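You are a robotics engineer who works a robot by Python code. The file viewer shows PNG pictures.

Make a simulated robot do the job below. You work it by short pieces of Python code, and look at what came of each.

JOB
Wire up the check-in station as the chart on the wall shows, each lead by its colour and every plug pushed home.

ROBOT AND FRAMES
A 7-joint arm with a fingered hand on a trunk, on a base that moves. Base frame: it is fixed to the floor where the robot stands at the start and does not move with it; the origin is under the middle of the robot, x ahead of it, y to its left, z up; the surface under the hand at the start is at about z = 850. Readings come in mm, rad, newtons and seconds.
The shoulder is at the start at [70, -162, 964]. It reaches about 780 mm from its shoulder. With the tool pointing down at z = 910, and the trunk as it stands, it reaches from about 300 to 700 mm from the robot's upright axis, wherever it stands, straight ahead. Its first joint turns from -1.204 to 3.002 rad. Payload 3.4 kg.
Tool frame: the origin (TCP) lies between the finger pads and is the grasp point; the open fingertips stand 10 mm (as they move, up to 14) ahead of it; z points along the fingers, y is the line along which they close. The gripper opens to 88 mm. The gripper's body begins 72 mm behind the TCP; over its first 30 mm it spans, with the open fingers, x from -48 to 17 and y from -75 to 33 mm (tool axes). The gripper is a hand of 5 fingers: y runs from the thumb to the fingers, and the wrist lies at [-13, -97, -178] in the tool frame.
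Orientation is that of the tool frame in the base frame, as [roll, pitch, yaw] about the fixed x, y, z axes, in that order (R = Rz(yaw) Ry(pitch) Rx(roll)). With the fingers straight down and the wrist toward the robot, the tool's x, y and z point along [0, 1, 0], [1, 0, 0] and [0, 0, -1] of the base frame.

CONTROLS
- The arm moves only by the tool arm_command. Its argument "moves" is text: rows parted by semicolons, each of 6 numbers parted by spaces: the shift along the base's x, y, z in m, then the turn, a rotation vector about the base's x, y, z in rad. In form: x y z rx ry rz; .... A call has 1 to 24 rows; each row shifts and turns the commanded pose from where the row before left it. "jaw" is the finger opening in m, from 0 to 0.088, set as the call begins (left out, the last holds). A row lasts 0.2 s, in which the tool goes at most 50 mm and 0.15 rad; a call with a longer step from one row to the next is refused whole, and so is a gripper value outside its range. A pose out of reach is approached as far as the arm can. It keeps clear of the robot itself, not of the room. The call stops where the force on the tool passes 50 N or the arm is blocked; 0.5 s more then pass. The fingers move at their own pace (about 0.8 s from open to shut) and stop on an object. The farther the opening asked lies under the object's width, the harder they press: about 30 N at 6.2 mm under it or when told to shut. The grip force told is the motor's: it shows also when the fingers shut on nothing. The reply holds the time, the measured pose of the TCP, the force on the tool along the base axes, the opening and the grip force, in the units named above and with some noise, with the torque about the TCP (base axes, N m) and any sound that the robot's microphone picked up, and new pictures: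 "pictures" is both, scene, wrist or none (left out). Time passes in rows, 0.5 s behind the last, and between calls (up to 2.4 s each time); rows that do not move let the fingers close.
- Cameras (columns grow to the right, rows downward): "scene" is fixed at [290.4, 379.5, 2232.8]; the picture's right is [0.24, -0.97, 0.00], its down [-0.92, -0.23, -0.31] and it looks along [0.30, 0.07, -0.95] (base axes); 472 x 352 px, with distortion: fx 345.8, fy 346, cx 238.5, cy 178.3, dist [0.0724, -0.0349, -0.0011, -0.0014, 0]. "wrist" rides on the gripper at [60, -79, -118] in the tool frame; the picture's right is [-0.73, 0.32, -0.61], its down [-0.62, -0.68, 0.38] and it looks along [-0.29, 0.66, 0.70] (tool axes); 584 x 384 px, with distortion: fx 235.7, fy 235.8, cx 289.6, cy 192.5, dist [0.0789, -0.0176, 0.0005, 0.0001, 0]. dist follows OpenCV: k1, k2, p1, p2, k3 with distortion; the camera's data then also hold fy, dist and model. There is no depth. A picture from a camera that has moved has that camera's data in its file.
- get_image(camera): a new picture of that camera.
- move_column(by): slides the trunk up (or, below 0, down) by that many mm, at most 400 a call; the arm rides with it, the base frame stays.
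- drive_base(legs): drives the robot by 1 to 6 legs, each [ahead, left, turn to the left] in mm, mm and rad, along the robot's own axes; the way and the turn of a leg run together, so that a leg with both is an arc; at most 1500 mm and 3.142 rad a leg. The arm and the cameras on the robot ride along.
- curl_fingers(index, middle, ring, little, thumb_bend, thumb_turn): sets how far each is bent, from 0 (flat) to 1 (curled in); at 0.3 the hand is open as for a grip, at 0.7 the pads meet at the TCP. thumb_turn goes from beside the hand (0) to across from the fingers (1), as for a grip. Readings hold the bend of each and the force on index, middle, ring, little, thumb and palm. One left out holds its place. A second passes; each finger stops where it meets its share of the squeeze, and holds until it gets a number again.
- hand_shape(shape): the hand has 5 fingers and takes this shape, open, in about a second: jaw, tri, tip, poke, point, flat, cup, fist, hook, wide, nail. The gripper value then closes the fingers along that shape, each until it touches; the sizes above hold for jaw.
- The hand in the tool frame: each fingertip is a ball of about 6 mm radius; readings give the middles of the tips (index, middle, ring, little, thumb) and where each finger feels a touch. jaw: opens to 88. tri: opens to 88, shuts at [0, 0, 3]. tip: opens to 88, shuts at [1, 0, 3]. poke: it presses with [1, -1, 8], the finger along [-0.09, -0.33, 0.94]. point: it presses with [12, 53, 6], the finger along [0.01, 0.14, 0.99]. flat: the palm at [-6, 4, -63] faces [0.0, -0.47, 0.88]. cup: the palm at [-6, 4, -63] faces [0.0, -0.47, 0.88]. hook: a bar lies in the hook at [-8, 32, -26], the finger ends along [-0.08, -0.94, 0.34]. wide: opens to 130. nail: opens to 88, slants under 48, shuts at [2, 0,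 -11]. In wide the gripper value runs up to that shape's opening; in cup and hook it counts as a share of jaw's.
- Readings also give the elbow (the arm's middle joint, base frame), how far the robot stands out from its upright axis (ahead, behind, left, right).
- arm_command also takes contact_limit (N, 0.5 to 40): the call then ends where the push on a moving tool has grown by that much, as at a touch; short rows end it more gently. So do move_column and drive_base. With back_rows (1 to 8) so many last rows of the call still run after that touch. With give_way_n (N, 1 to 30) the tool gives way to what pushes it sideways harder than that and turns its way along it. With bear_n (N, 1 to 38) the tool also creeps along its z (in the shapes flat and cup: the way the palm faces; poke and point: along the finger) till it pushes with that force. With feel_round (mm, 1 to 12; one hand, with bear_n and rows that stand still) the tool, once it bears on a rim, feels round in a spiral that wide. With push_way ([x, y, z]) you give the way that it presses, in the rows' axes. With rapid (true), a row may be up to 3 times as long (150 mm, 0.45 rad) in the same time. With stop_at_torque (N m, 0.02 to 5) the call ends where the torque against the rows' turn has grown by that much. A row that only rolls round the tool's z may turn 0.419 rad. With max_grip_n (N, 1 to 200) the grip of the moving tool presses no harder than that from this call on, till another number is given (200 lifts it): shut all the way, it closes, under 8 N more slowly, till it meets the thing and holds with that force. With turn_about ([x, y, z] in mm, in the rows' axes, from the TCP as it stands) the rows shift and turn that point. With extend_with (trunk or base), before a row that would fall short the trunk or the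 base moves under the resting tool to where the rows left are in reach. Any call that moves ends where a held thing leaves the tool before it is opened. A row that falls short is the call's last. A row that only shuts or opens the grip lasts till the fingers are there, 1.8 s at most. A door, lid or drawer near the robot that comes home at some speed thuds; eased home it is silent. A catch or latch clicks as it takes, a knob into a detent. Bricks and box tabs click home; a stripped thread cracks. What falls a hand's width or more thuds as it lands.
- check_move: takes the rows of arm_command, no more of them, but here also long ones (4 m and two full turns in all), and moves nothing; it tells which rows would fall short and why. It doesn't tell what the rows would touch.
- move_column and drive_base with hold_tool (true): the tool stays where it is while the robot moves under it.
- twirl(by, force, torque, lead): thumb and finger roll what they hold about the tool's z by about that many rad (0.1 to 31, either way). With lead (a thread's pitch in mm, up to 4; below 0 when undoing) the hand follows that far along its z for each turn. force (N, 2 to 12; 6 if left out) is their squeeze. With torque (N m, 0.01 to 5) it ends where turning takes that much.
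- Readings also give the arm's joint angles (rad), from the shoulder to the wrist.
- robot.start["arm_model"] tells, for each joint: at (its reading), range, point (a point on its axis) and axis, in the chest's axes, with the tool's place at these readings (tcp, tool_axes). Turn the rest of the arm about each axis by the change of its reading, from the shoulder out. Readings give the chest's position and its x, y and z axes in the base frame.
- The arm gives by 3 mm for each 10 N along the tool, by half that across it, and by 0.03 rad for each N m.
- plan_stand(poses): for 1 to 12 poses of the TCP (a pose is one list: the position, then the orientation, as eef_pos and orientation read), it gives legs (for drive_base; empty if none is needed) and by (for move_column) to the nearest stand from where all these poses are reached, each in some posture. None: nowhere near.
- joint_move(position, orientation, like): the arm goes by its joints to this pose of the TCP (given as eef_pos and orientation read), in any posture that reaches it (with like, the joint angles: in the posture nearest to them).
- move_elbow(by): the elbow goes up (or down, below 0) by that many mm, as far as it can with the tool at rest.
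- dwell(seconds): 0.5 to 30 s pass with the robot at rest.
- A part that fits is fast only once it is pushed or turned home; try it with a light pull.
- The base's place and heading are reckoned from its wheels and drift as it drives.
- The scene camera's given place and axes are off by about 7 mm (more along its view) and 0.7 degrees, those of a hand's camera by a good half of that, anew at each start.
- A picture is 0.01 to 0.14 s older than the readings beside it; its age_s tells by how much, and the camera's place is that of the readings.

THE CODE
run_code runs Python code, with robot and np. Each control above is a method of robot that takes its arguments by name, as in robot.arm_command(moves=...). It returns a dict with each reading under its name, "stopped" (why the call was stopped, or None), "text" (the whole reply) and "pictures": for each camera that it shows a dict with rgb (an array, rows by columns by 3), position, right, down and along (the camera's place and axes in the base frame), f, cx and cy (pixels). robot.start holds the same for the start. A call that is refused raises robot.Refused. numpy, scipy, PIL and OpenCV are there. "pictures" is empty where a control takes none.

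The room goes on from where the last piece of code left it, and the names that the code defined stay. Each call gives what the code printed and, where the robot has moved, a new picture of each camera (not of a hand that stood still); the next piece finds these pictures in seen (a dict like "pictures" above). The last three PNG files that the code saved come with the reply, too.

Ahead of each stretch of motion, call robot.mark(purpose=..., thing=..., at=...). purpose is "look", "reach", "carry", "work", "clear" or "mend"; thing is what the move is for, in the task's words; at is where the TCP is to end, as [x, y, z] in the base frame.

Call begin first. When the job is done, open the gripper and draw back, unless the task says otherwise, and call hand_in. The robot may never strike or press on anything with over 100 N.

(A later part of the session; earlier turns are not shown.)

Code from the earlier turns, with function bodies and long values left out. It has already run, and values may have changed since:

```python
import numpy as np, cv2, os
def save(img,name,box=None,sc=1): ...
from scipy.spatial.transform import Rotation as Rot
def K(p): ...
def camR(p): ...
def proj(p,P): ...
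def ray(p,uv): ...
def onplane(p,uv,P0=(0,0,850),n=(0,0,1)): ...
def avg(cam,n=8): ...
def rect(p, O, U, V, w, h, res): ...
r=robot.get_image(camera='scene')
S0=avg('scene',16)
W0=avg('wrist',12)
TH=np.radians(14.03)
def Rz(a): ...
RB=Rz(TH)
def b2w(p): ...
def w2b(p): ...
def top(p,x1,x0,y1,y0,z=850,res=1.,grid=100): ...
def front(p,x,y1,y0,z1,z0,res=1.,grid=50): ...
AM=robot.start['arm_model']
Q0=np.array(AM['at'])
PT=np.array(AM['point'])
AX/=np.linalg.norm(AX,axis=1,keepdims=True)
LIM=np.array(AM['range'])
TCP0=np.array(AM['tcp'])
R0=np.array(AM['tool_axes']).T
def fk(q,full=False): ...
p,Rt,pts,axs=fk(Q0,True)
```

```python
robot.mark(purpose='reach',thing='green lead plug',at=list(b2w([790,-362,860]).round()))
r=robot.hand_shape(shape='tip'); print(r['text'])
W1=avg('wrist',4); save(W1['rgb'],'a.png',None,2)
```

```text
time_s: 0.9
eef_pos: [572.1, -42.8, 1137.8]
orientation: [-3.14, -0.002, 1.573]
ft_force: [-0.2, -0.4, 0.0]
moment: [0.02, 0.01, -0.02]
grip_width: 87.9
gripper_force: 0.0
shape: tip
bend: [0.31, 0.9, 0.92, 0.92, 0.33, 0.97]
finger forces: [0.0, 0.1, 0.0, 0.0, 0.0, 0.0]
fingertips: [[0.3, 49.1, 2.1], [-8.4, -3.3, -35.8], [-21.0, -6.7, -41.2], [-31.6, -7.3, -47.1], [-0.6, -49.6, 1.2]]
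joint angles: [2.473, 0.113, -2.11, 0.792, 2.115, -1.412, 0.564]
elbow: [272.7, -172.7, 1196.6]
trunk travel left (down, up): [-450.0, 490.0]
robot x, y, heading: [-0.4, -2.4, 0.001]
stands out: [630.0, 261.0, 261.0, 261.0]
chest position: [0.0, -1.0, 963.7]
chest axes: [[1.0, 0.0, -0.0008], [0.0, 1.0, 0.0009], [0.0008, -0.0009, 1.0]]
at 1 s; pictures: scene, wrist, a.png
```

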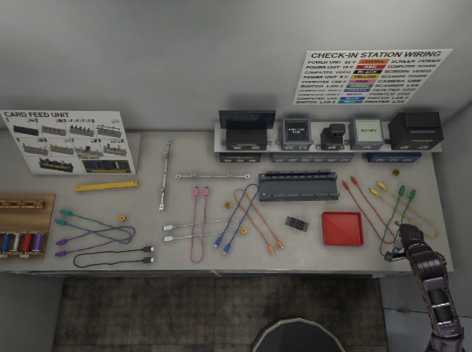

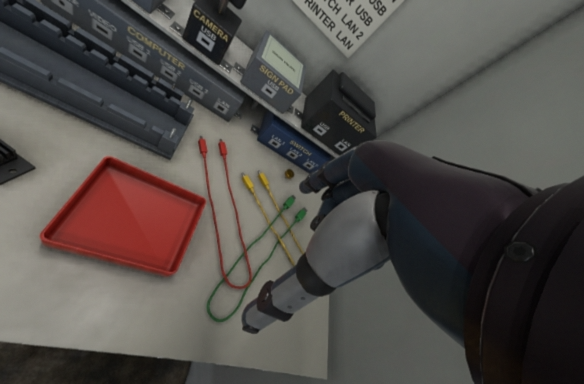

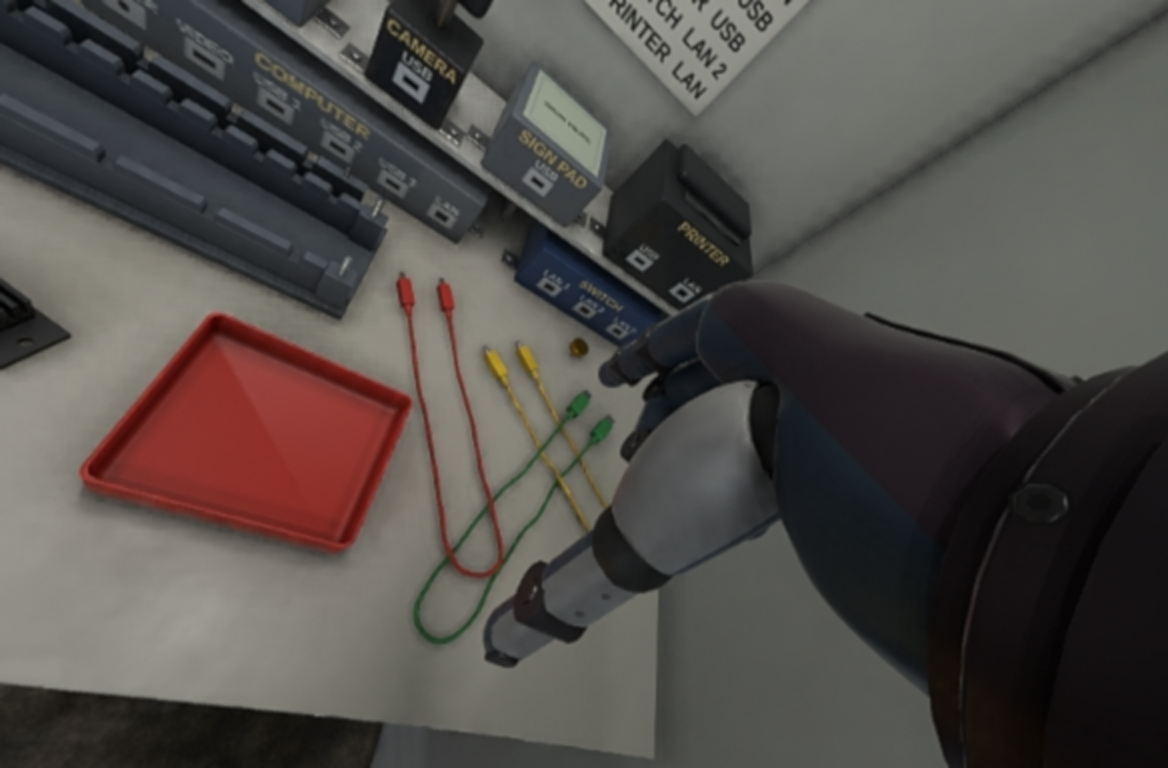

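```python
from scipy.optimize import least_squares
def gripR(yaw,phi):
    # bench frame: plug heading yaw (deg), fingers lean forward by phi (deg); thumb left of the plug
    f=np.radians(phi)
    R=np.array([[np.cos(f),0,np.sin(f)],[0,-1,0],[np.sin(f),0,-np.cos(f)]]).T
    return Rz(np.radians(yaw))@R
def ik(p,R,q0,w=0.02):
    def res(q):
        a,b=fk(q)
        m=(q-LIM.mean(1))/(np.diff(LIM,axis=1)[:,0]/2)
        return np.r_[(a-p)/10,Rot.from_matrix(b@R.T).as_rotvec()*20,w*m**5*3,w*0.3*(q-q0)]
    s=least_squares(res,np.clip(q0,LIM[:,0]+1e-3,LIM[:,1]-1e-3),bounds=(LIM[:,0],LIM[:,1]),max_nfev=60)
    e=np.linalg.norm(s.fun[:6]); return s.x,e
def tochest(pb,Rb,stand):
    x,y,hd,z=stand; Rc=Rz(np.radians(hd))
    return Rc.T@(np.array(pb,float)-[x,y,z]),Rc.T@Rb
def test(poses,stand,q=None,pr=True):
    q=np.array(r['joint angles']) if q is None else q; out=[]
    for pb,Rb in poses:
        pc,Rc=tochest(pb,Rb,stand); q,e=ik(pc,Rc,q)
        mg=np.minimum(q-LIM[:,0],LIM[:,1]-q)
        el=Rz(np.radians(stand[2]))@fk(q,True)[2][3]+[stand[0],stand[1],stand[3]]
        out.append((e,mg.min()))
        if pr: print('  ',np.round(pb),'err %.2f'%e,'marg %.2f j%d'%(mg.min(),mg.argmin()+1),q.round(2),'elbow',el.round())
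    return out
poses=[([790,-362,860],gripR(-25,35)),([890,-275,872],gripR(0,35)),([890,-385,872],gripR(0,35)),([890,-400,970],gripR(0,35)),([890,-133,872],gripR(0,35)),([820,-140,860],gripR(30,35)),([790,-250,860],gripR(50,35))]
for st in [(180,-20,0,964),(180,-20,0,1100),(180,-20,0,1250),(180,-60,20,1150)]:
    print(st); test(poses,st)
```

```text
(180, -20, 0, 964)
   [ 790 -362  860] err 0.13 marg 0.00 j6 [ 2.14  0.47 -2.57  1.34  1.46 -1.41  2.91] elbow [ 499. -308. 1097.]
   [ 890 -275  872] err 0.00 marg 0.15 j6 [ 1.93  0.35 -2.24  0.98  1.28 -1.27  2.47] elbow [ 534. -266. 1052.]
   [ 890 -385  872] err 0.00 marg 0.22 j6 [ 1.84  0.56 -2.05  0.87  1.12 -1.19  2.23] elbow [ 518. -323. 1025.]
   [ 890 -400  970] err 0.00 marg 0.18 j6 [ 1.97  0.46 -2.08  0.6   1.29 -1.24  1.94] elbow [ 519. -297. 1064.]
   [ 890 -133  872] err 0.00 marg 0.07 j6 [ 1.91 -0.02 -2.35  0.77  1.51 -1.35  2.54] elbow [ 547. -154. 1049.]
   [ 820 -140  860] err 0.00 marg 0.22 j6 [ 2.03  0.48 -2.15  1.64  1.06 -1.19  2.58] elbow [ 511. -302. 1078.]
   [ 790 -250  860] err 0.00 marg 0.41 j6 [ 1.78  1.02 -1.74  1.77  0.99 -1.    1.86] elbow [ 432. -429.  998.]
(180, -20, 0, 1100)
   [ 790 -362  860] err 0.86 marg 0.00 j6 [ 1.75  0.54 -2.33  1.23  1.19 -1.41  3.  ] elbow [ 525. -321. 1129.]
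   [ 890 -275  872] err 0.00 marg 0.19 j6 [ 1.59  0.38 -2.03  0.92  0.95 -1.23  2.6 ] elbow [ 546. -271. 1092.]
   [ 890 -385  872] err 0.00 marg 0.30 j6 [ 1.47  0.56 -1.75  0.81  0.79 -1.11  2.34] elbow [ 524. -322. 1067.]
   [ 890 -400  970] err 0.00 marg 0.23 j6 [ 1.7   0.6  -1.87  0.86  0.97 -1.19  2.22] elbow [ 518. -334. 1127.]
   [ 890 -133  872] err 0.00 marg 0.11 j6 [ 1.59 -0.   -2.19  0.7   1.18 -1.3   2.68] elbow [ 558. -156. 1090.]
   [ 820 -140  860] err 0.00 marg 0.18 j6 [ 1.6   0.51 -1.98  1.58  0.67 -1.24  2.67] elbow [ 532. -309. 1098.]
   [ 790 -250  860] err 0.00 marg 0.57 j6 [ 1.37  0.99 -1.64  1.71  0.63 -0.85  2.04] elbow [ 437. -424. 1059.]
(180, -20, 0, 1250)
   [ 790 -362  860] err 0.00 marg 0.00 j7 [ 1.21  0.45 -1.9   0.84  0.78 -1.34  3.  ] elbow [ 517. -291. 1139.]
   [ 890 -275  872] err 0.64 marg 0.17 j4 [ 1.15  0.09 -1.64  0.2   0.6  -0.88  2.46] elbow [ 531. -181. 1121.]
   [ 890 -385  872] err 1.55 marg 0.17 j4 [ 1.13  0.28 -1.5   0.2   0.56 -0.71  2.31] elbow [ 526. -239. 1122.]
   [ 890 -400  970] err 0.00 marg 0.37 j6 [ 1.22  0.49 -1.27  0.62  0.45 -1.05  2.19] elbow [ 521. -302. 1161.]
   [ 890 -133  872] err 2.02 marg 0.17 j4 [ 1.13 -0.14 -1.48  0.2   0.38 -1.05  2.58] elbow [ 523. -109. 1124.]
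   [ 820 -140  860] err 0.00 marg 0.26 j6 [ 0.86  0.4  -1.24  1.23  0.08 -1.15  2.32] elbow [ 479. -275. 1064.]
   [ 790 -250  860] err 0.00 marg 0.71 j6 [ 0.64  0.74 -0.94  1.38  0.32 -0.7   1.75] elbow [ 409. -372. 1065.]
(180, -60, 20, 1150)
   [ 790 -362  860] err 3.57 marg 0.00 j6 [ 1.7   1.   -2.3   1.37  1.12 -1.41  3.  ] elbow [ 560. -357. 1155.]
   [ 890 -275  872] err 0.00 marg 0.11 j6 [ 1.53  0.84 -2.05  1.24  0.83 -1.31  2.85] elbow [ 584. -310. 1129.]
   [ 890 -385  872] err 0.00 marg 0.22 j6 [ 1.31  1.06 -1.68  1.17  0.66 -1.2   2.59] elbow [ 546. -371. 1102.]
   [ 890 -400  970] err 0.00 marg 0.15 j6 [ 1.76  1.13 -2.03  1.27  0.84 -1.26  2.49] elbow [ 536. -388. 1167.]
   [ 890 -133  872] err 0.00 marg 0.01 j7 [ 1.61  0.43 -2.28  1.07  1.12 -1.34  3.  ] elbow [ 610. -189. 1142.]
   [ 820 -140  860] err 0.00 marg 0.07 j6 [ 1.45  0.9  -1.94  1.75  0.52 -1.35  2.82] elbow [ 575. -326. 1114.]
   [ 790 -250  860] err 0.00 marg 0.56 j6 [ 0.86  1.37 -1.3   1.87  0.37 -0.86  2.3 ] elbow [ 469. -442. 1099.]
at 1 s; pictures: none, as the robot has not moved
```

```python
pz,Rzz,ptz,_=fk(np.zeros(7),True)
SH=np.array([69.3,-160.8,0.1]); E0=ptz[3]-SH; E0[1]=0; Wf=ptz[5]-ptz[3]; Wf[1]=0
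WT=Rzz.T@(ptz[5]-pz)
def Ry(a): return np.array([[np.cos(a),0,np.sin(a)],[0,1,0],[-np.sin(a),0,np.cos(a)]])
_q4=np.linspace(0.23,2.6,600); _d=np.array([np.linalg.norm(E0+Ry(-a)@Wf) for a in _q4])
def wrap(a): return (a+np.pi)%(2*np.pi)-np.pi
PSI=np.radians(np.arange(-180,180,4.))
def aik(pc,Rc,fam):
    w=pc+Rc@WT-SH; d=np.linalg.norm(w)
    if d>_d[0] or d<_d[-1]: return None
    q4=np.interp(-d,-_d,_q4); w0=E0+Ry(-q4)@Wf
    u=w/d;u0=w0/np.linalg.norm(w0)
    def frame(u,ref):
        b=np.cross(u,ref);b/=np.linalg.norm(b);return np.array([u,b,np.cross(u,b)]).T
    A=frame(u,np.array([0,0,-1.]))@frame(u0,E0).T   # psi=0 elbow down
    R123=Rot.from_rotvec(PSI[:,None]*u).as_matrix()@A
    e=-Rot.from_matrix(R123).as_euler('YXZ')
    Rw=np.swapaxes(R123@Ry(-q4),1,2)@(Rc@Rzz.T)
    f=-Rot.from_matrix(Rw).as_euler('ZYZ')   # q6<0
    if fam>0: f=np.c_[wrap(f[:,0]+np.pi),-f[:,1],wrap(f[:,2]+np.pi)]
    q=np.c_[e,np.full(len(e),q4),f]
    q2=q.copy(); q2[:,0]=wrap(q[:,0]+np.pi); q2[:,1]=np.pi-q[:,1]; q2[:,2]=wrap(q[:,2]+np.pi)
    m1=np.minimum(q-LIM[:,0],LIM[:,1]-q).min(1); m2=np.minimum(q2-LIM[:,0],LIM[:,1]-q2).min(1)
    q=np.where((m2>m1)[:,None],q2,q); m=np.maximum(m1,m2)
    return q,m,SH+R123@E0
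import warnings; warnings.filterwarnings('ignore')
def best(pb,Rb,st,fam):
    o=aik(*tochest(pb,Rb,st),fam)
    if o is None: return -1,None,None
    i=o[1].argmax(); return o[1][i],o[0][i],Rz(np.radians(st[2]))@o[2][i]+[st[0],st[1],st[3]]
m,q,el=best([890,-275,872],gripR(0,35),(180,-20,0,1100),-1); print(m,q,el,fk(q)[0],tochest([890,-275,872],gripR(0,35),(180,-20,0,1100))[0])
# margin for socket pose versus stand (socket at y=0)
for fam in(-1,1):
  for hd in(-30,0,30,60):
    for z in(900,1000,1100,1200):
        print(fam,hd,z,' '.join('%5.2f'%best([890,0,872],gripR(0,35),(180,y,hd,z),fam)[0] for y in range(-100,700,75)))
print(list(range(-100,700,75)))
```

```text
0.28686059684385645 [ 1.6731888   0.32461231 -2.2787694   0.92491174  1.13804672 -1.12662467
  2.66491922] [ 549.37118273 -258.59870722 1112.12182638] [ 710.24601517 -255.4031931  -226.97230648] [ 710. -255. -228.]
-1 -30 900 -1.00 -1.00 -1.00 -1.00 -1.00 -1.00 -1.00 -1.00 -1.00 -1.00 -1.00
-1 -30 1000 -1.00 -1.00 -1.00 -1.00 -1.00 -1.00 -1.00 -1.00 -1.00 -1.00 -1.00
-1 -30 1100 -1.00 -1.00 -1.00 -1.00 -1.00 -1.00 -1.00 -1.00 -1.00 -1.00 -1.00
-1 -30 1200 -1.00 -1.00 -1.00 -1.00 -1.00 -1.00 -1.00 -1.00 -1.00 -1.00 -1.00
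-1 0 900 -1.00 -1.00 -1.00  0.07  0.13  0.17  0.26  0.47 -1.00 -1.00 -1.00
-1 0 1000 -1.00 -1.00  0.06  0.13  0.18  0.22  0.31  0.43 -1.00 -1.00 -1.00
-1 0 1100 -1.00 -1.00 -1.00  0.18  0.23  0.29  0.38  0.52 -1.00 -1.00 -1.00
-1 0 1200 -1.00 -1.00 -1.00 -1.00  0.33  0.40  0.40 -1.00 -1.00 -1.00 -1.00
-1 30 900  0.06  0.04  0.09  0.19  0.31  0.47  0.65  0.78  0.64 -1.00 -1.00
-1 30 1000  0.02  0.06  0.12  0.20  0.33  0.51  0.66  0.82  0.78 -1.00 -1.00
-1 30 1100  0.08  0.10  0.17  0.23  0.37  0.51  0.67  0.81  0.69 -1.00 -1.00
-1 30 1200 -1.00  0.20  0.24  0.32  0.41  0.53  0.69  0.81 -1.00 -1.00 -1.00
-1 60 900  0.37  0.44  0.55  0.69  0.85  0.80  0.73  0.61 -1.00 -1.00 -1.00
-1 60 1000  0.36  0.44  0.57  0.75  0.87  0.92  0.93  0.85  0.32 -1.00 -1.00
-1 60 1100  0.39  0.48  0.61  0.73  0.79  0.75  0.70  0.78 -1.00 -1.00 -1.00
-1 60 1200  0.45  0.53  0.60  0.71  0.74  0.69  0.64  0.64 -1.00 -1.00 -1.00
1 -30 900 -1.00 -1.00 -1.00 -1.00 -1.00 -1.00 -1.00 -1.00 -1.00 -1.00 -1.00
1 -30 1000 -1.00 -1.00 -1.00 -1.00 -1.00 -1.00 -1.00 -1.00 -1.00 -1.00 -1.00
1 -30 1100 -1.00 -1.00 -1.00 -1.00 -1.00 -1.00 -1.00 -1.00 -1.00 -1.00 -1.00
1 -30 1200 -1.00 -1.00 -1.00 -1.00 -1.00 -1.00 -1.00 -1.00 -1.00 -1.00 -1.00
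1 0 900 -1.00 -1.00 -1.00  0.07  0.13  0.17  0.29  0.49 -1.00 -1.00 -1.00
1 0 1000 -1.00 -1.00  0.06  0.13  0.18  0.22  0.31  0.43 -1.00 -1.00 -1.00
1 0 1100 -1.00 -1.00 -1.00  0.18  0.23  0.29  0.38  0.52 -1.00 -1.00 -1.00
1 0 1200 -1.00 -1.00 -1.00 -1.00  0.35  0.42  0.40 -1.00 -1.00 -1.00 -1.00
1 30 900  0.11  0.13  0.18  0.26  0.38  0.52  0.67  0.75  0.64 -1.00 -1.00
1 30 1000  0.09  0.11  0.17  0.26  0.38  0.51  0.61  0.58  0.66 -1.00 -1.00
1 30 1100  0.12  0.13  0.17  0.26  0.38  0.51  0.63  0.60  0.69 -1.00 -1.00
1 30 1200 -1.00  0.20  0.24  0.32  0.41  0.53  0.68  0.80 -1.00 -1.00 -1.00
1 60 900  0.45  0.51  0.61  0.70  0.75  0.59  0.49  0.49 -1.00 -1.00 -1.00
1 60 1000  0.45  0.52  0.61  0.75  0.73  0.57  0.41  0.55  0.32 -1.00 -1.00
1 60 1100  0.45  0.52  0.61  0.71  0.59  0.58  0.60  0.75 -1.00 -1.00 -1.00
1 60 1200  0.48  0.53  0.60  0.71  0.74  0.67  0.74  0.64 -1.00 -1.00 -1.00
[-100, -25, 50, 125, 200, 275, 350, 425, 500, 575, 650]
at 1 s; pictures: none, as the robot has not moved
```

```python
for fam in(-1,1):
  for hd in(60,75,90):
    for z in(1000,1100,1200,1280):
        print(fam,hd,z,' '.join('%5.2f'%best([890,0,872],gripR(0,35),(180,y,hd,z),fam)[0] for y in range(-325,600,75)))
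print(list(range(-325,600,75)))
PL={'green':(790,-362,-25),'red':(815,-135,30),'yellow':(785,-245,50),'pink':(783,445,0),'blue':(565,375,150),'orange':(555,165,-150),'white':(605,590,98),'black':(530,665,-90),'teal':(670,1000,75),'purple':(555,995,105)}
for k,(x,y,a) in PL.items():
  for fam in(-1,1):
    s=''
    for z in (1100,1200,1300):
        ms=[(best([x,y,860],gripR(a,35),(180,y+dy,65,z),fam)[0],dy) for dy in range(-500,550,50)]
        ok=[d for m,d in ms if m>0.2]
        s+=' | z%d best %.2f@%d ok %s'%(z,*max(ms),(min(ok),max(ok),len(ok)) if ok else None)
    print(k,fam,s)
```

```text
-1 60 1000 -1.00  0.09  0.34  0.36  0.44  0.57  0.75  0.87  0.92  0.93  0.85  0.32 -1.00
-1 60 1100 -1.00  0.13  0.37  0.39  0.48  0.61  0.73  0.79  0.75  0.70  0.78 -1.00 -1.00
-1 60 1200 -1.00 -1.00  0.43  0.45  0.53  0.60  0.71  0.74  0.69  0.64  0.64 -1.00 -1.00
-1 60 1280 -1.00 -1.00 -1.00  0.54  0.56  0.63  0.71  0.78  0.76  0.69 -1.00 -1.00 -1.00
-1 75 1000 -1.00  0.27  0.47  0.63  0.76  0.84  0.85  0.94  0.85  0.78  0.67 -1.00 -1.00
-1 75 1100 -1.00  0.34  0.54  0.67  0.77  0.78  0.75  0.77  0.86  0.92  0.60 -1.00 -1.00
-1 75 1200 -1.00  0.30  0.57  0.69  0.74  0.71  0.65  0.58  0.66  0.67 -1.00 -1.00 -1.00
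-1 75 1280 -1.00 -1.00  0.50  0.68  0.72  0.72  0.68  0.64  0.66 -1.00 -1.00 -1.00 -1.00
-1 90 1000  0.11  0.37  0.55  0.69  0.85  0.90  0.91  0.82  0.63  0.68 -1.00 -1.00 -1.00
-1 90 1100  0.14  0.46  0.63  0.75  0.73  0.73  0.87  0.89  0.62  0.69 -1.00 -1.00 -1.00
-1 90 1200 -1.00  0.45  0.62  0.64  0.62  0.54  0.64  0.38  0.79 -1.00 -1.00 -1.00 -1.00
-1 90 1280 -1.00 -1.00  0.56  0.61  0.61  0.56  0.54  0.57  0.37 -1.00 -1.00 -1.00 -1.00
1 60 1000 -1.00  0.11  0.41  0.45  0.52  0.61  0.75  0.73  0.57  0.41  0.55  0.32 -1.00
1 60 1100 -1.00  0.15  0.43  0.45  0.52  0.61  0.71  0.59  0.58  0.60  0.75 -1.00 -1.00
1 60 1200 -1.00 -1.00  0.50  0.48  0.53  0.60  0.71  0.74  0.67  0.74  0.64 -1.00 -1.00
1 60 1280 -1.00 -1.00 -1.00  0.56  0.56  0.63  0.71  0.77  0.64  0.69 -1.00 -1.00 -1.00
1 75 1000 -1.00  0.35  0.61  0.69  0.78  0.84  0.75  0.48  0.42  0.41  0.53 -1.00 -1.00
1 75 1100 -1.00  0.42  0.64  0.68  0.77  0.78  0.64  0.54  0.61  0.36  0.51 -1.00 -1.00
1 75 1200 -1.00  0.34  0.62  0.69  0.74  0.71  0.73  0.74  0.60  0.34 -1.00 -1.00 -1.00
1 75 1280 -1.00 -1.00  0.53  0.68  0.72  0.72  0.68  0.76  0.81 -1.00 -1.00 -1.00 -1.00
1 90 1000  0.13  0.49  0.72  0.87  0.92  0.83  0.56  0.45  0.36  0.52 -1.00 -1.00 -1.00
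1 90 1100  0.17  0.54  0.70  0.75  0.73  0.77  0.60  0.37  0.21  0.57 -1.00 -1.00 -1.00
1 90 1200 -1.00  0.48  0.62  0.64  0.65  0.78  0.79  0.35  0.28 -1.00 -1.00 -1.00 -1.00
1 90 1280 -1.00 -1.00  0.56  0.61  0.61  0.77  0.86  0.74  0.37 -1.00 -1.00 -1.00 -1.00
[-325, -250, -175, -100, -25, 50, 125, 200, 275, 350, 425, 500, 575]
green -1  | z1100 best 0.87@450 ok (-150, 500, 14) | z1200 best 0.65@150 ok (-150, 500, 14) | z1300 best 0.63@150 ok (-100, 450, 12)
green 1  | z1100 best 0.79@450 ok (-150, 500, 14) | z1200 best 0.80@350 ok (-150, 500, 14) | z1300 best 0.84@350 ok (-150, 450, 13)
red -1  | z1100 best 0.59@300 ok (-400, 500, 18) | z1200 best 0.69@250 ok (-400, 450, 18) | z1300 best 0.78@350 ok (-300, 400, 15)
red 1  | z1100 best 0.55@350 ok (-400, 450, 16) | z1200 best 0.60@450 ok (-400, 450, 13) | z1300 best 0.48@350 ok (-300, 400, 9)
yellow -1  | z1100 best 0.50@250 ok (-500, 450, 18) | z1200 best 0.55@150 ok (-450, 400, 18) | z1300 best 0.68@250 ok (-400, 350, 16)
yellow 1  | z1100 best 0.50@250 ok (-500, 450, 14) | z1200 best 0.49@250 ok (-450, 400, 12) | z1300 best 0.58@350 ok (-400, 350, 10)
pink -1  | z1100 best 0.82@400 ok (-100, 500, 13) | z1200 best 0.81@350 ok (-300, 500, 17) | z1300 best 0.79@400 ok (-250, 450, 15)
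pink 1  | z1100 best 0.51@450 ok (-300, 500, 17) | z1200 best 0.53@500 ok (-300, 500, 14) | z1300 best 0.49@100 ok (-250, 250, 11)
blue -1  | z1100 best 0.90@-500 ok (-500, 150, 12) | z1200 best 1.04@-500 ok (-500, 100, 13) | z1300 best 1.14@-400 ok (-500, 150, 14)
blue 1  | z1100 best 0.90@-500 ok (-500, 200, 13) | z1200 best 0.82@-450 ok (-500, 100, 13) | z1300 best 0.79@-400 ok (-500, 150, 14)
orange -1  | z1100 best 0.35@-150 ok (-400, 50, 10) | z1200 best 0.42@-100 ok (-400, 150, 12) | z1300 best 0.44@-150 ok (-350, 50, 9)
orange 1  | z1100 best 0.51@-150 ok (-400, 150, 12) | z1200 best 0.56@-50 ok (-400, 200, 13) | z1300 best 0.54@-150 ok (-350, 200, 12)
white -1  | z1100 best 0.32@-500 ok (-500, 100, 4) | z1200 best 0.37@-500 ok (-500, 200, 10) | z1300 best 0.57@-500 ok (-500, 250, 16)
white 1  | z1100 best 0.36@-500 ok (-500, 100, 4) | z1200 best 0.25@50 ok (-500, 50, 3) | z1300 best 0.44@-100 ok (-150, 250, 9)
black -1  | z1100 best 0.58@350 ok (-100, 500, 13) | z1200 best 0.64@300 ok (50, 350, 7) | z1300 best 0.67@300 ok (-100, 400, 11)
black 1  | z1100 best 0.80@450 ok (-100, 500, 13) | z1200 best 0.76@350 ok (-50, 500, 12) | z1300 best 0.79@350 ok (-100, 500, 13)
teal -1  | z1100 best 0.33@150 ok (150, 200, 2) | z1200 best 0.38@100 ok (-500, 350, 13) | z1300 best 0.54@-150 ok (-500, 350, 18)
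teal 1  | z1100 best 0.33@150 ok (-500, 200, 4) | z1200 best 0.38@100 ok (-500, 350, 9) | z1300 best 0.42@-500 ok (-500, 350, 11)
purple -1  | z1100 best 0.31@-500 ok (-500, -450, 2) | z1200 best 0.35@-500 ok (-500, 100, 5) | z1300 best 0.56@-300 ok (-500, 250, 16)
purple 1  | z1100 best 0.34@-500 ok (-500, -450, 2) | z1200 best 0.20@150 ok None | z1300 best 0.40@-100 ok (-200, 250, 10)
at 1 s; pictures: none, as the robot has not moved
```

```python
ps=[robot.get_image(camera='wrist')['pictures']['wrist'] for i in range(10)]
print(np.array([p['position'] for p in ps]).std(0),np.array([p['along'] for p in ps]).std(0), ps[0]['position'],ps[1]['position'],ps[0]['along'])
def getR(r): return Rot.from_euler('xyz',r['orientation']).as_matrix()
Rs=RB.T@getR(r); ps_=w2b(r['eef_pos']); print(ps_,Rs.round(2))
CAMP=np.array([60,-79,-118.]); CAMR=camR(W1)@getR(r); print(CAMR.round(4), getR(r).T@(W1['position']-np.array(r['eef_pos'])))
def fakecam(pb,Rb):
    Rw=RB@Rb; C=CAMR@Rw.T; p=dict(W1); p.update(position=b2w(pb)+Rw@CAMP,right=C[0],down=C[1],along=C[2]); return p
chart=b2w([[1050,110,1385],[1050,-305,1385],[1050,110,1085],[1050,-305,1085],[1050,-40,1160],[910,350,872],[910,-385,872],[920,320,970]])
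for pos,yaw,pit in[([690,-160,1160],14,35),([690,-160,1160],25,40),([700,-120,1150],14,45),([720,-120,1180],14,40)]:
    Rl=Rz(np.radians(yaw))@Ry(-np.radians(pit))@Rs
    print(pos,yaw,pit,proj(fakecam(pos,Rl),chart).round().tolist())
    print('   ',[round(best(pos,Rl,st,-1)[0],2) for st in[(0,0,-14,964),(0,0,-14,1080),(0,0,-14,1190),(40,10,7,1190),(80,20,28,1190),(120,30,49,1190),(165,40,70,1190)]])
```

```text
[0.00000000e+00 3.55271368e-15 0.00000000e+00] [1.11022302e-16 5.55111512e-17 0.00000000e+00] [ 493.6   18.1 1255. ] [ 493.6   18.1 1255. ] [ 0.6553 -0.2884 -0.6981]
[ 544.65764094 -180.21738032 1137.8       ] [[ 0.24  0.97 -0.  ]
 [ 0.97 -0.24  0.  ]
 [ 0.   -0.   -1.  ]]
[[-0.726   0.3225 -0.6073]
 [-0.6229 -0.6826  0.3822]
 [-0.2913  0.6558  0.6965]] [  61.30711803  -78.55197043 -116.9526623 ]
[690, -160, 1160] 14 35 [[218.0, -81.0], [410.0, 96.0], [138.0, 98.0], [316.0, 213.0], [231.0, 114.0], [nan, nan], [293.0, 345.0], [-128.0, 66.0]]
    [np.float64(0.5), np.float64(0.72), np.float64(0.78), np.float64(0.58), np.float64(0.34), np.float64(0.18), np.float64(0.14)]
[690, -160, 1160] 25 40 [[250.0, -0.0], [428.0, 126.0], [176.0, 138.0], [337.0, 245.0], [254.0, 148.0], [-70.0, 158.0], [314.0, 400.0], [-23.0, 116.0]]
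    [np.float64(0.59), np.float64(0.79), np.float64(0.86), np.float64(0.7), np.float64(0.4), np.float64(0.29), np.float64(0.2)]
[700, -120, 1150] 14 45 [[221.0, -13.0], [399.0, 125.0], [141.0, 140.0], [322.0, 241.0], [235.0, 149.0], [nan, nan], [316.0, 394.0], [-144.0, 122.0]]
    [np.float64(0.56), np.float64(0.7), np.float64(0.74), np.float64(0.54), np.float64(0.26), np.float64(0.1), np.float64(0.13)]
[720, -120, 1180] 14 40 [[220.0, -29.0], [410.0, 127.0], [137.0, 138.0], [321.0, 245.0], [233.0, 150.0], [nan, nan], [307.0, 397.0], [-152.0, 122.0]]
    [-1, np.float64(0.56), np.float64(0.65), np.float64(0.59), np.float64(0.39), np.float64(0.21), np.float64(0.16)]
at 1 s; pictures: none, as the robot has not moved
```

```python
from scipy.spatial.transform import Slerp
import pickle
LOG=[]; PICS={}
class G: pass
g=G(); g.r=r
# odometry correction: true bench = Rz(g.dth) @ w2b(odom) + g.off
g.dth=0.; g.off=np.zeros(3)
def o2b(p): return w2b(p)@Rz(g.dth).T+g.off
def b2o(p): return b2w((np.array(p,float)-g.off)@Rz(g.dth))
def Ro2b(R): return Rz(g.dth)@RB.T@R
def Rb2o(R): return RB@Rz(-g.dth)@R
def cur(r=None):
    r=r or g.r; return o2b(r['eef_pos']),Ro2b(getR(r))
def stand(r=None):
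    r=r or g.r; x,y,h=r['robot x, y, heading']; p=o2b([x,y,0]); return (p[0],p[1],np.degrees(h-TH+g.dth),r['chest position'][2])
def yp(R):
    x=R[:,0]; l=-R[:,1]; yaw=np.degrees(np.arctan2(-l[0],l[1])); Q=Rz(-np.radians(yaw))@R
    return round(yaw,1),round(np.degrees(np.arctan2(Q[2,0],Q[0,0])),1),round(np.degrees(np.arcsin(l[2])),1)
def rep(r,full=False):
    g.r=r; LOG.append({k:v for k,v in r.items() if k!='pictures'}); p,R=cur(r)
    F=Ro2b(np.eye(3))@np.array(r['ft_force'])
    print('t',r['time_s'],'tcp',p.round(1),'yaw/tilt/roll',[float(a) for a in yp(R)],'F',F.round(1),'w',r['grip_width'],'gf',r['gripper_force'],'q',np.round(r['joint angles'],2),'stop:',r['stopped'])
    known=('time_s','eef_pos','orientation','ft_force','moment','grip_width','gripper_force','shape','bend','finger forces','fingertips','joint angles','elbow','trunk travel','robot x','stands out','chest')
    for l in r['text'].split('\n'):
        if full or not l.startswith(known): print('    ',l)
    return r
def mark(purpose,thing,pb): robot.mark(purpose=purpose,thing=thing,at=[round(float(a)) for a in b2o(pb)])
def path(wps,v=45.,w=0.135,blend=40.,start=None,ease=True):
    p0,R0_=start or cur()
    P=[np.array(p0,float)];Rs=[R0_]
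    for p,R in wps:
        P.append(np.array(p,float)); Rs.append(Rs[-1] if R is None else R)
    P=np.array(P); ro=Rot.from_matrix(np.array(Rs))
    L=np.array([max(np.linalg.norm(P[i+1]-P[i]),(ro[i+1]*ro[i].inv()).magnitude()*v/w,1e-3) for i in range(len(P)-1)])
    s=np.r_[0,np.cumsum(L)]; sl=Slerp(s,ro)
    def at(t): t=min(max(t,0),s[-1]); return np.array([np.interp(t,s,P[:,k]) for k in range(3)]),sl(t)
    def pose(t):
        for i in range(1,len(P)-1):
            b=min(blend,L[i-1]/2,L[i]/2)
            if abs(t-s[i])<b:
                u=(t-s[i]+b)/(2*b); (pa,ra),(pc,rc)=at(s[i]-b*(1-u)),at(s[i]+b*u)
                return pa*(1-u)+pc*u, Rot.from_rotvec((rc*ra.inv()).as_rotvec()*u)*ra
        return at(t)
    n=1
    while True:
        wt=np.ones(n)
        if ease and n>=3: wt[0]=0.55; wt[-1]=0.4
        if ease and n>=5: wt[-2]=0.75
        if s[-1]*wt.max()/wt.sum()<=v: break
        n+=1
    ts=np.r_[0,np.cumsum(wt)]/wt.sum()*s[-1]
    return [pose(t) for t in ts]
def rows_of(ps):
    M=RB@Rz(-g.dth)
    return [np.r_[M@(b[0]-a[0])/1000,M@(b[1]*a[1].inv()).as_rotvec()] for a,b in zip(ps[:-1],ps[1:])]
def fmt(rows): return '; '.join(' '.join('%.5f'%x for x in row) for row in rows)
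def check(wps,**k):
    rows=rows_of(path(wps,**k))
    if len(rows)>24: rows=rows_of(path(wps,v=100,w=0.3))
    c=robot.check_move(moves=fmt(rows)); print(len(rows),'rows:',c['text'])
def go(wps,v=45.,w=0.135,blend=40.,hold=0,start=None,ease=True,**kw):
    rows=rows_of(path(wps,v,w,blend,start,ease))+[np.zeros(6)]*hold
    for i in range(0,len(rows),24):
        r=rep(robot.arm_command(moves=fmt(rows[i:i+24]),**kw))
        if r['stopped']: break
    return r
def snap(name,n=6):
    p=avg('wrist',n); p['r']={k:v for k,v in g.r.items() if k!='pictures'}; p['dth']=g.dth; p['off']=g.off.copy(); PICS[name]=p
    return p
Rl=Rz(np.radians(25))@Ry(-np.radians(40))@Rs
check([([690,-160,1160],Rl)])
mark('look','wiring chart',[690,-160,1160])
r=go([([690,-160,1160],Rl)],jaw=0.032); print(r['fingertips'],r['elbow'])
p=snap('look1'); save(p['rgb'],'a.png',None,2.5)
def frontb(p,*a,**k): return front(p,*a,**k)
save(front(p,1050,150,-350,1400,1070,res=0.45),'b.png')
```

```text
8 rows: every row is in reach
fingertips at the last pose, as now bent (base frame): [[745.0, 28.0, 1190.0], [692.0, -9.0, 1185.0], [692.0, -23.0, 1185.0], [694.0, -34.0, 1187.0], [672.0, 0.0, 1129.0]]
t 3.2 tcp [ 692.7 -158.3 1159.4] yaw/tilt/roll [97.0, 9.1, -38.6] F [-0.9  0.4 -0.2] w 30.9 gf 0.1 q [ 2.13  0.17 -1.76  0.64  2.03 -0.63  0.11] stop: None
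     joints allow a turn about the tool's z of: [0.873, -0.175]
[[0.5, 22.0, 3.2], [-7.4, -3.6, -40.1], [-20.3, -6.1, -46.3], [-30.6, -6.6, -52.2], [-0.6, -22.2, 3.5]] [337.7, -185.6, 1121.5]
at 3 s; pictures: scene, wrist, a.png, b.png
```

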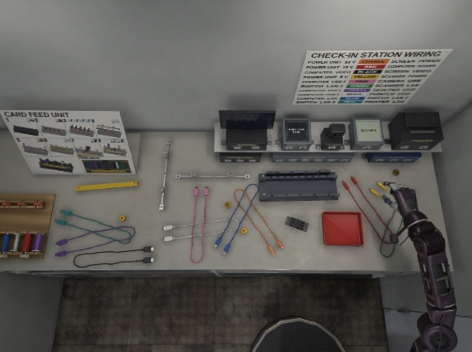

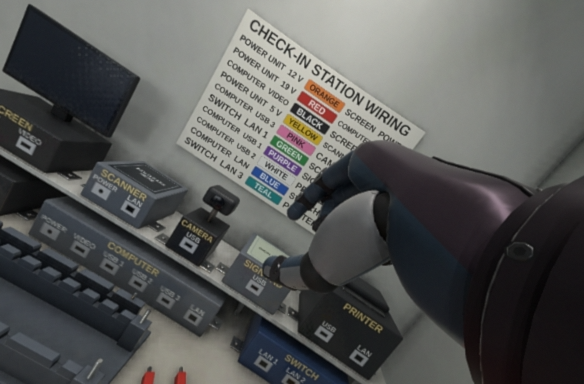

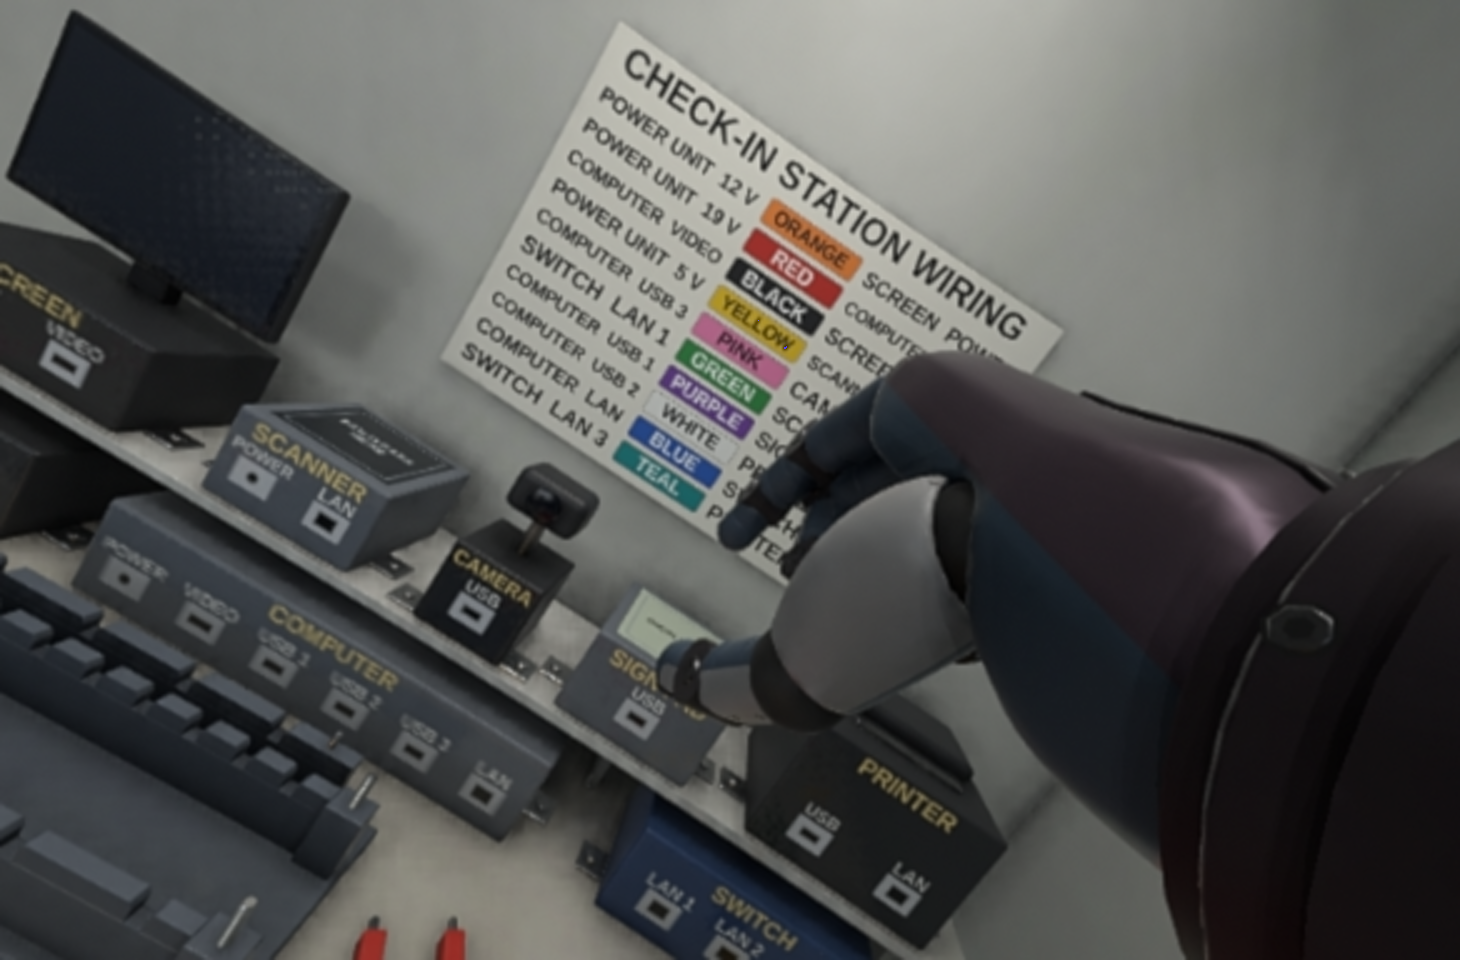

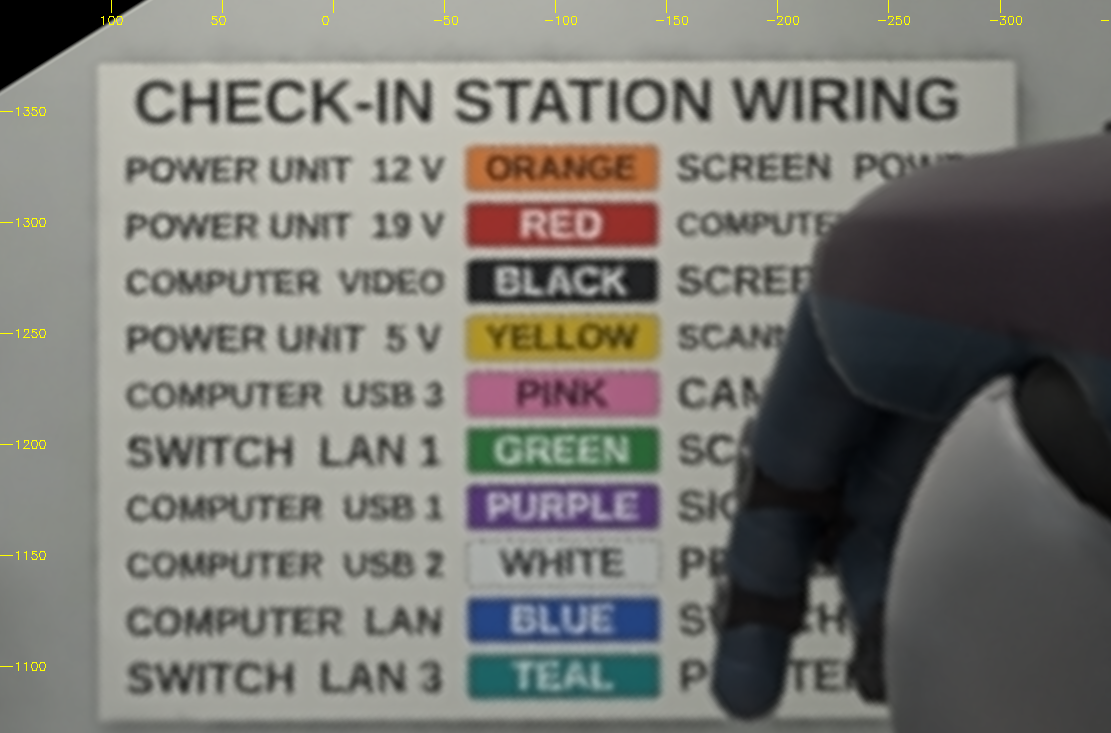

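```python
W1['r']={k:v for k,v in LOG[0].items()} if False else None
PICS['w1']=W1; W1['dth']=0.;W1['off']=np.zeros(3)
def bright(im,gm=0.7): return 255*(np.clip(im,0,255)/255.)**gm
save(bright(front(PICS['look1'],910,320,-480,1060,830,res=0.45)),'a.png')
save(bright(front(W1,910,320,-480,1060,830,res=0.45)),'b.png')
save(bright(top(PICS['look1'],950,700,260,-200,z=895,res=0.4,grid=50)),'c.png')
```

```text
at 3 s; pictures: a.png, b.png, c.png
```

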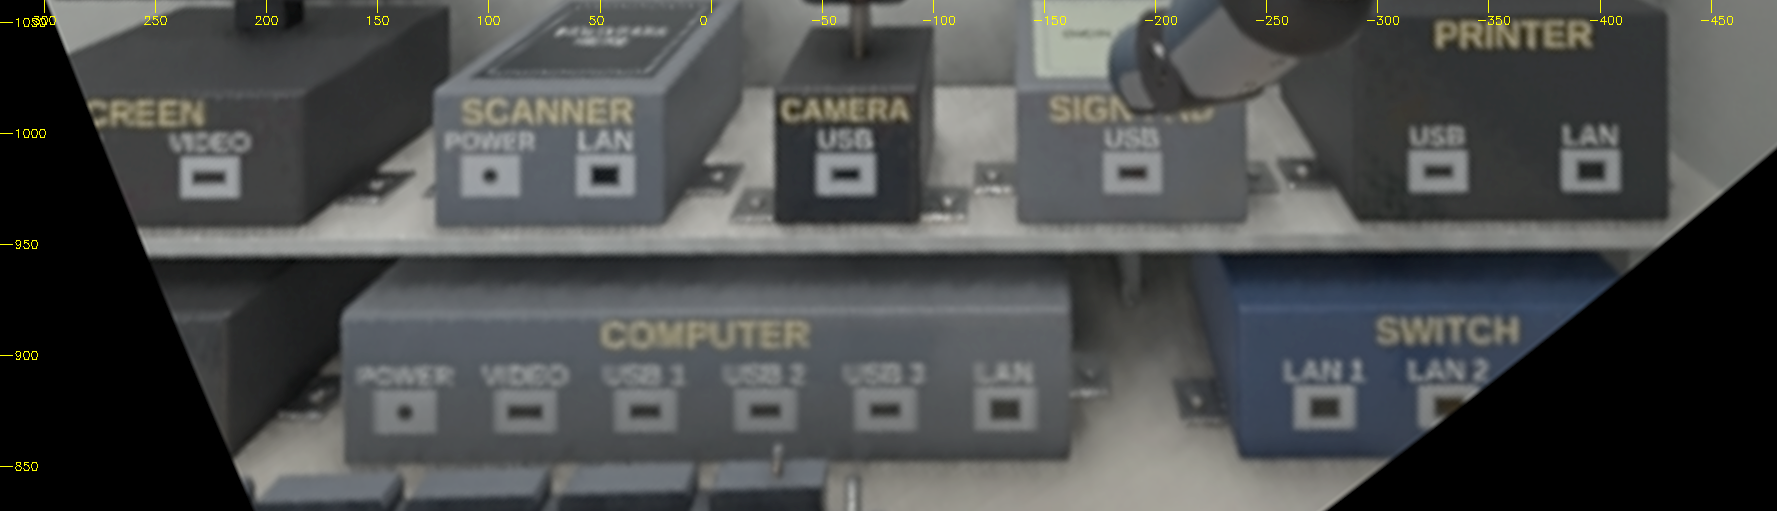

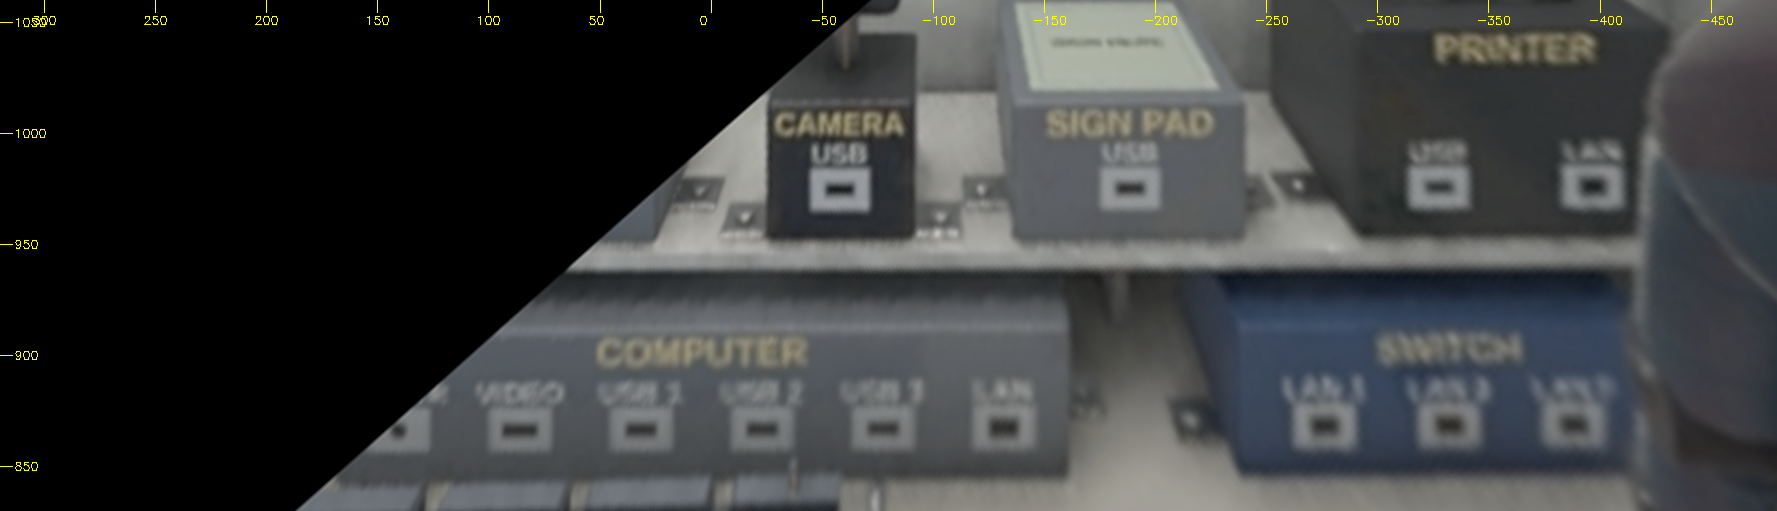

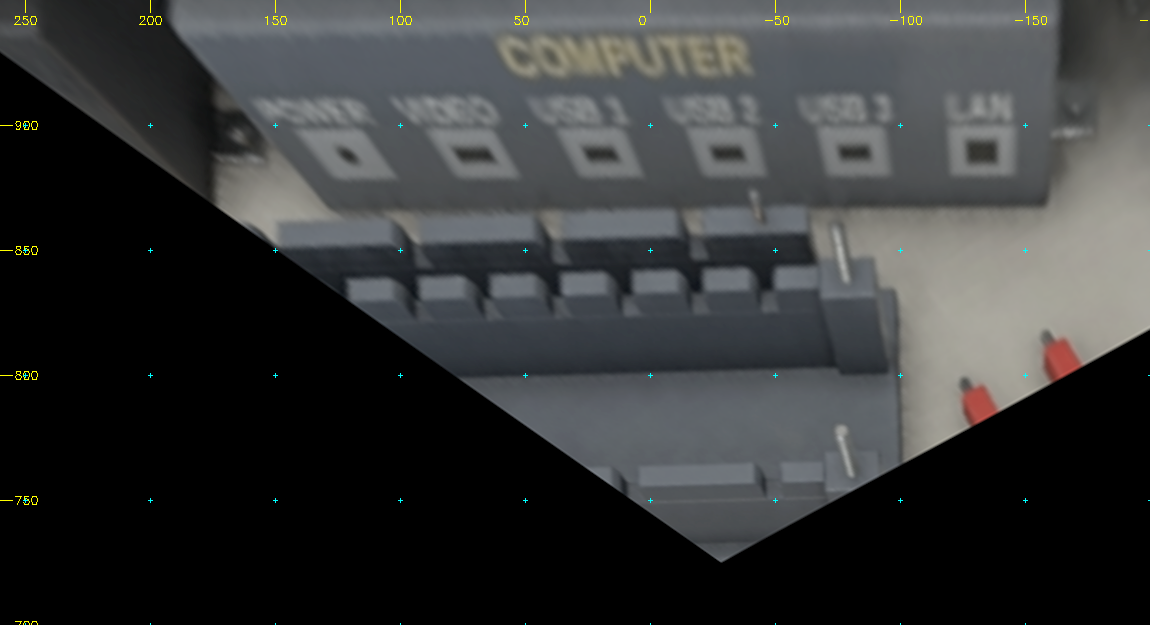

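```python
def leg_to(x,y,hd):
    s=stand(); th=np.radians(hd-s[2]); d=(Rz(-np.radians(s[2]))@np.array([x-s[0],y-s[1],0]))[:2]
    if abs(th)>1e-4:
        a,b=np.sin(th)/th,(1-np.cos(th))/th; d=np.linalg.solve([[a,-b],[b,a]],d)
    return [round(float(d[0]),1),round(float(d[1]),1),round(float(th),4)]
mark('reach','green lead plug',[790,-362,860])
r=rep(robot.move_column(by=215,hold_tool=True)); print(stand())
lg=leg_to(165,40,70); print(lg)
r=rep(robot.drive_base(legs=[lg],hold_tool=True),True); print(stand())
p=snap('look2'); save(bright(front(p,910,320,-480,1060,830,res=0.45)),'a.png')
```

```text
t 5.7 tcp [ 692.7 -158.5 1159.5] yaw/tilt/roll [96.9, 9.1, -38.7] F [-1.   0.7 -0.1] w 30.9 gf 0.1 q [ 2.21  0.26 -2.32  1.15  1.81 -0.09  0.72] stop: None
     out of reach, approached as far as the arm can: row 1
(np.float64(-0.9698993486715366), np.float64(-2.2314334526143793), np.float64(-13.972704220486918), 1090.4)
[182.2, -44.6, 1.4656]
t 6.8 tcp [ 692.8 -158.3 1159.7] yaw/tilt/roll [97.1, 9.3, -38.6] F [-0.7 -0.2  0.3] w 30.9 gf 0.0 q [ 2.3   0.25 -2.5   1.22  1.82  0.01  0.85] stop: None
     time_s: 6.8
     eef_pos: [710.5, 14.4, 1159.7]
     orientation: [2.457, -0.161, 2.069]
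     ft_force: [-0.6, -0.4, 0.3]
     moment: [0.02, 0.05, 0.01]
     grip_width: 30.9
     gripper_force: 0.0
     shape: tip
     bend: [0.55, 0.93, 0.95, 0.96, 0.56, 1.0]
     finger forces: [0.0, 0.0, 0.0, 0.1, 0.0, 0.0]
     fingertips: [[0.5, 22.0, 3.2], [-7.4, -3.6, -40.1], [-20.3, -6.1, -46.3], [-30.6, -6.6, -52.2], [-0.6, -22.2, 3.5]]
     joint angles: [2.3, 0.246, -2.501, 1.215, 1.82, 0.012, 0.846]
     elbow: [325.3, -210.7, 1272.1]
     trunk travel left (down, up): [-577.0, 363.0]
     robot x, y, heading: [3.5, -1.9, 0.034]
     stands out: [732.0, 261.0, 261.0, 296.0]
     chest position: [5.3, -1.5, 1091.0]
     chest axes: [[0.9995, 0.033, -0.001], [-0.033, 0.9995, 0.0013], [0.001, -0.0013, 1.0]]
     cut short: leg 1
(np.float64(2.9349744061056855), np.float64(-2.6918256324480936), np.float64(-12.081943496555201), 1091.0)
at 7 s; pictures: scene, wrist, a.png
```

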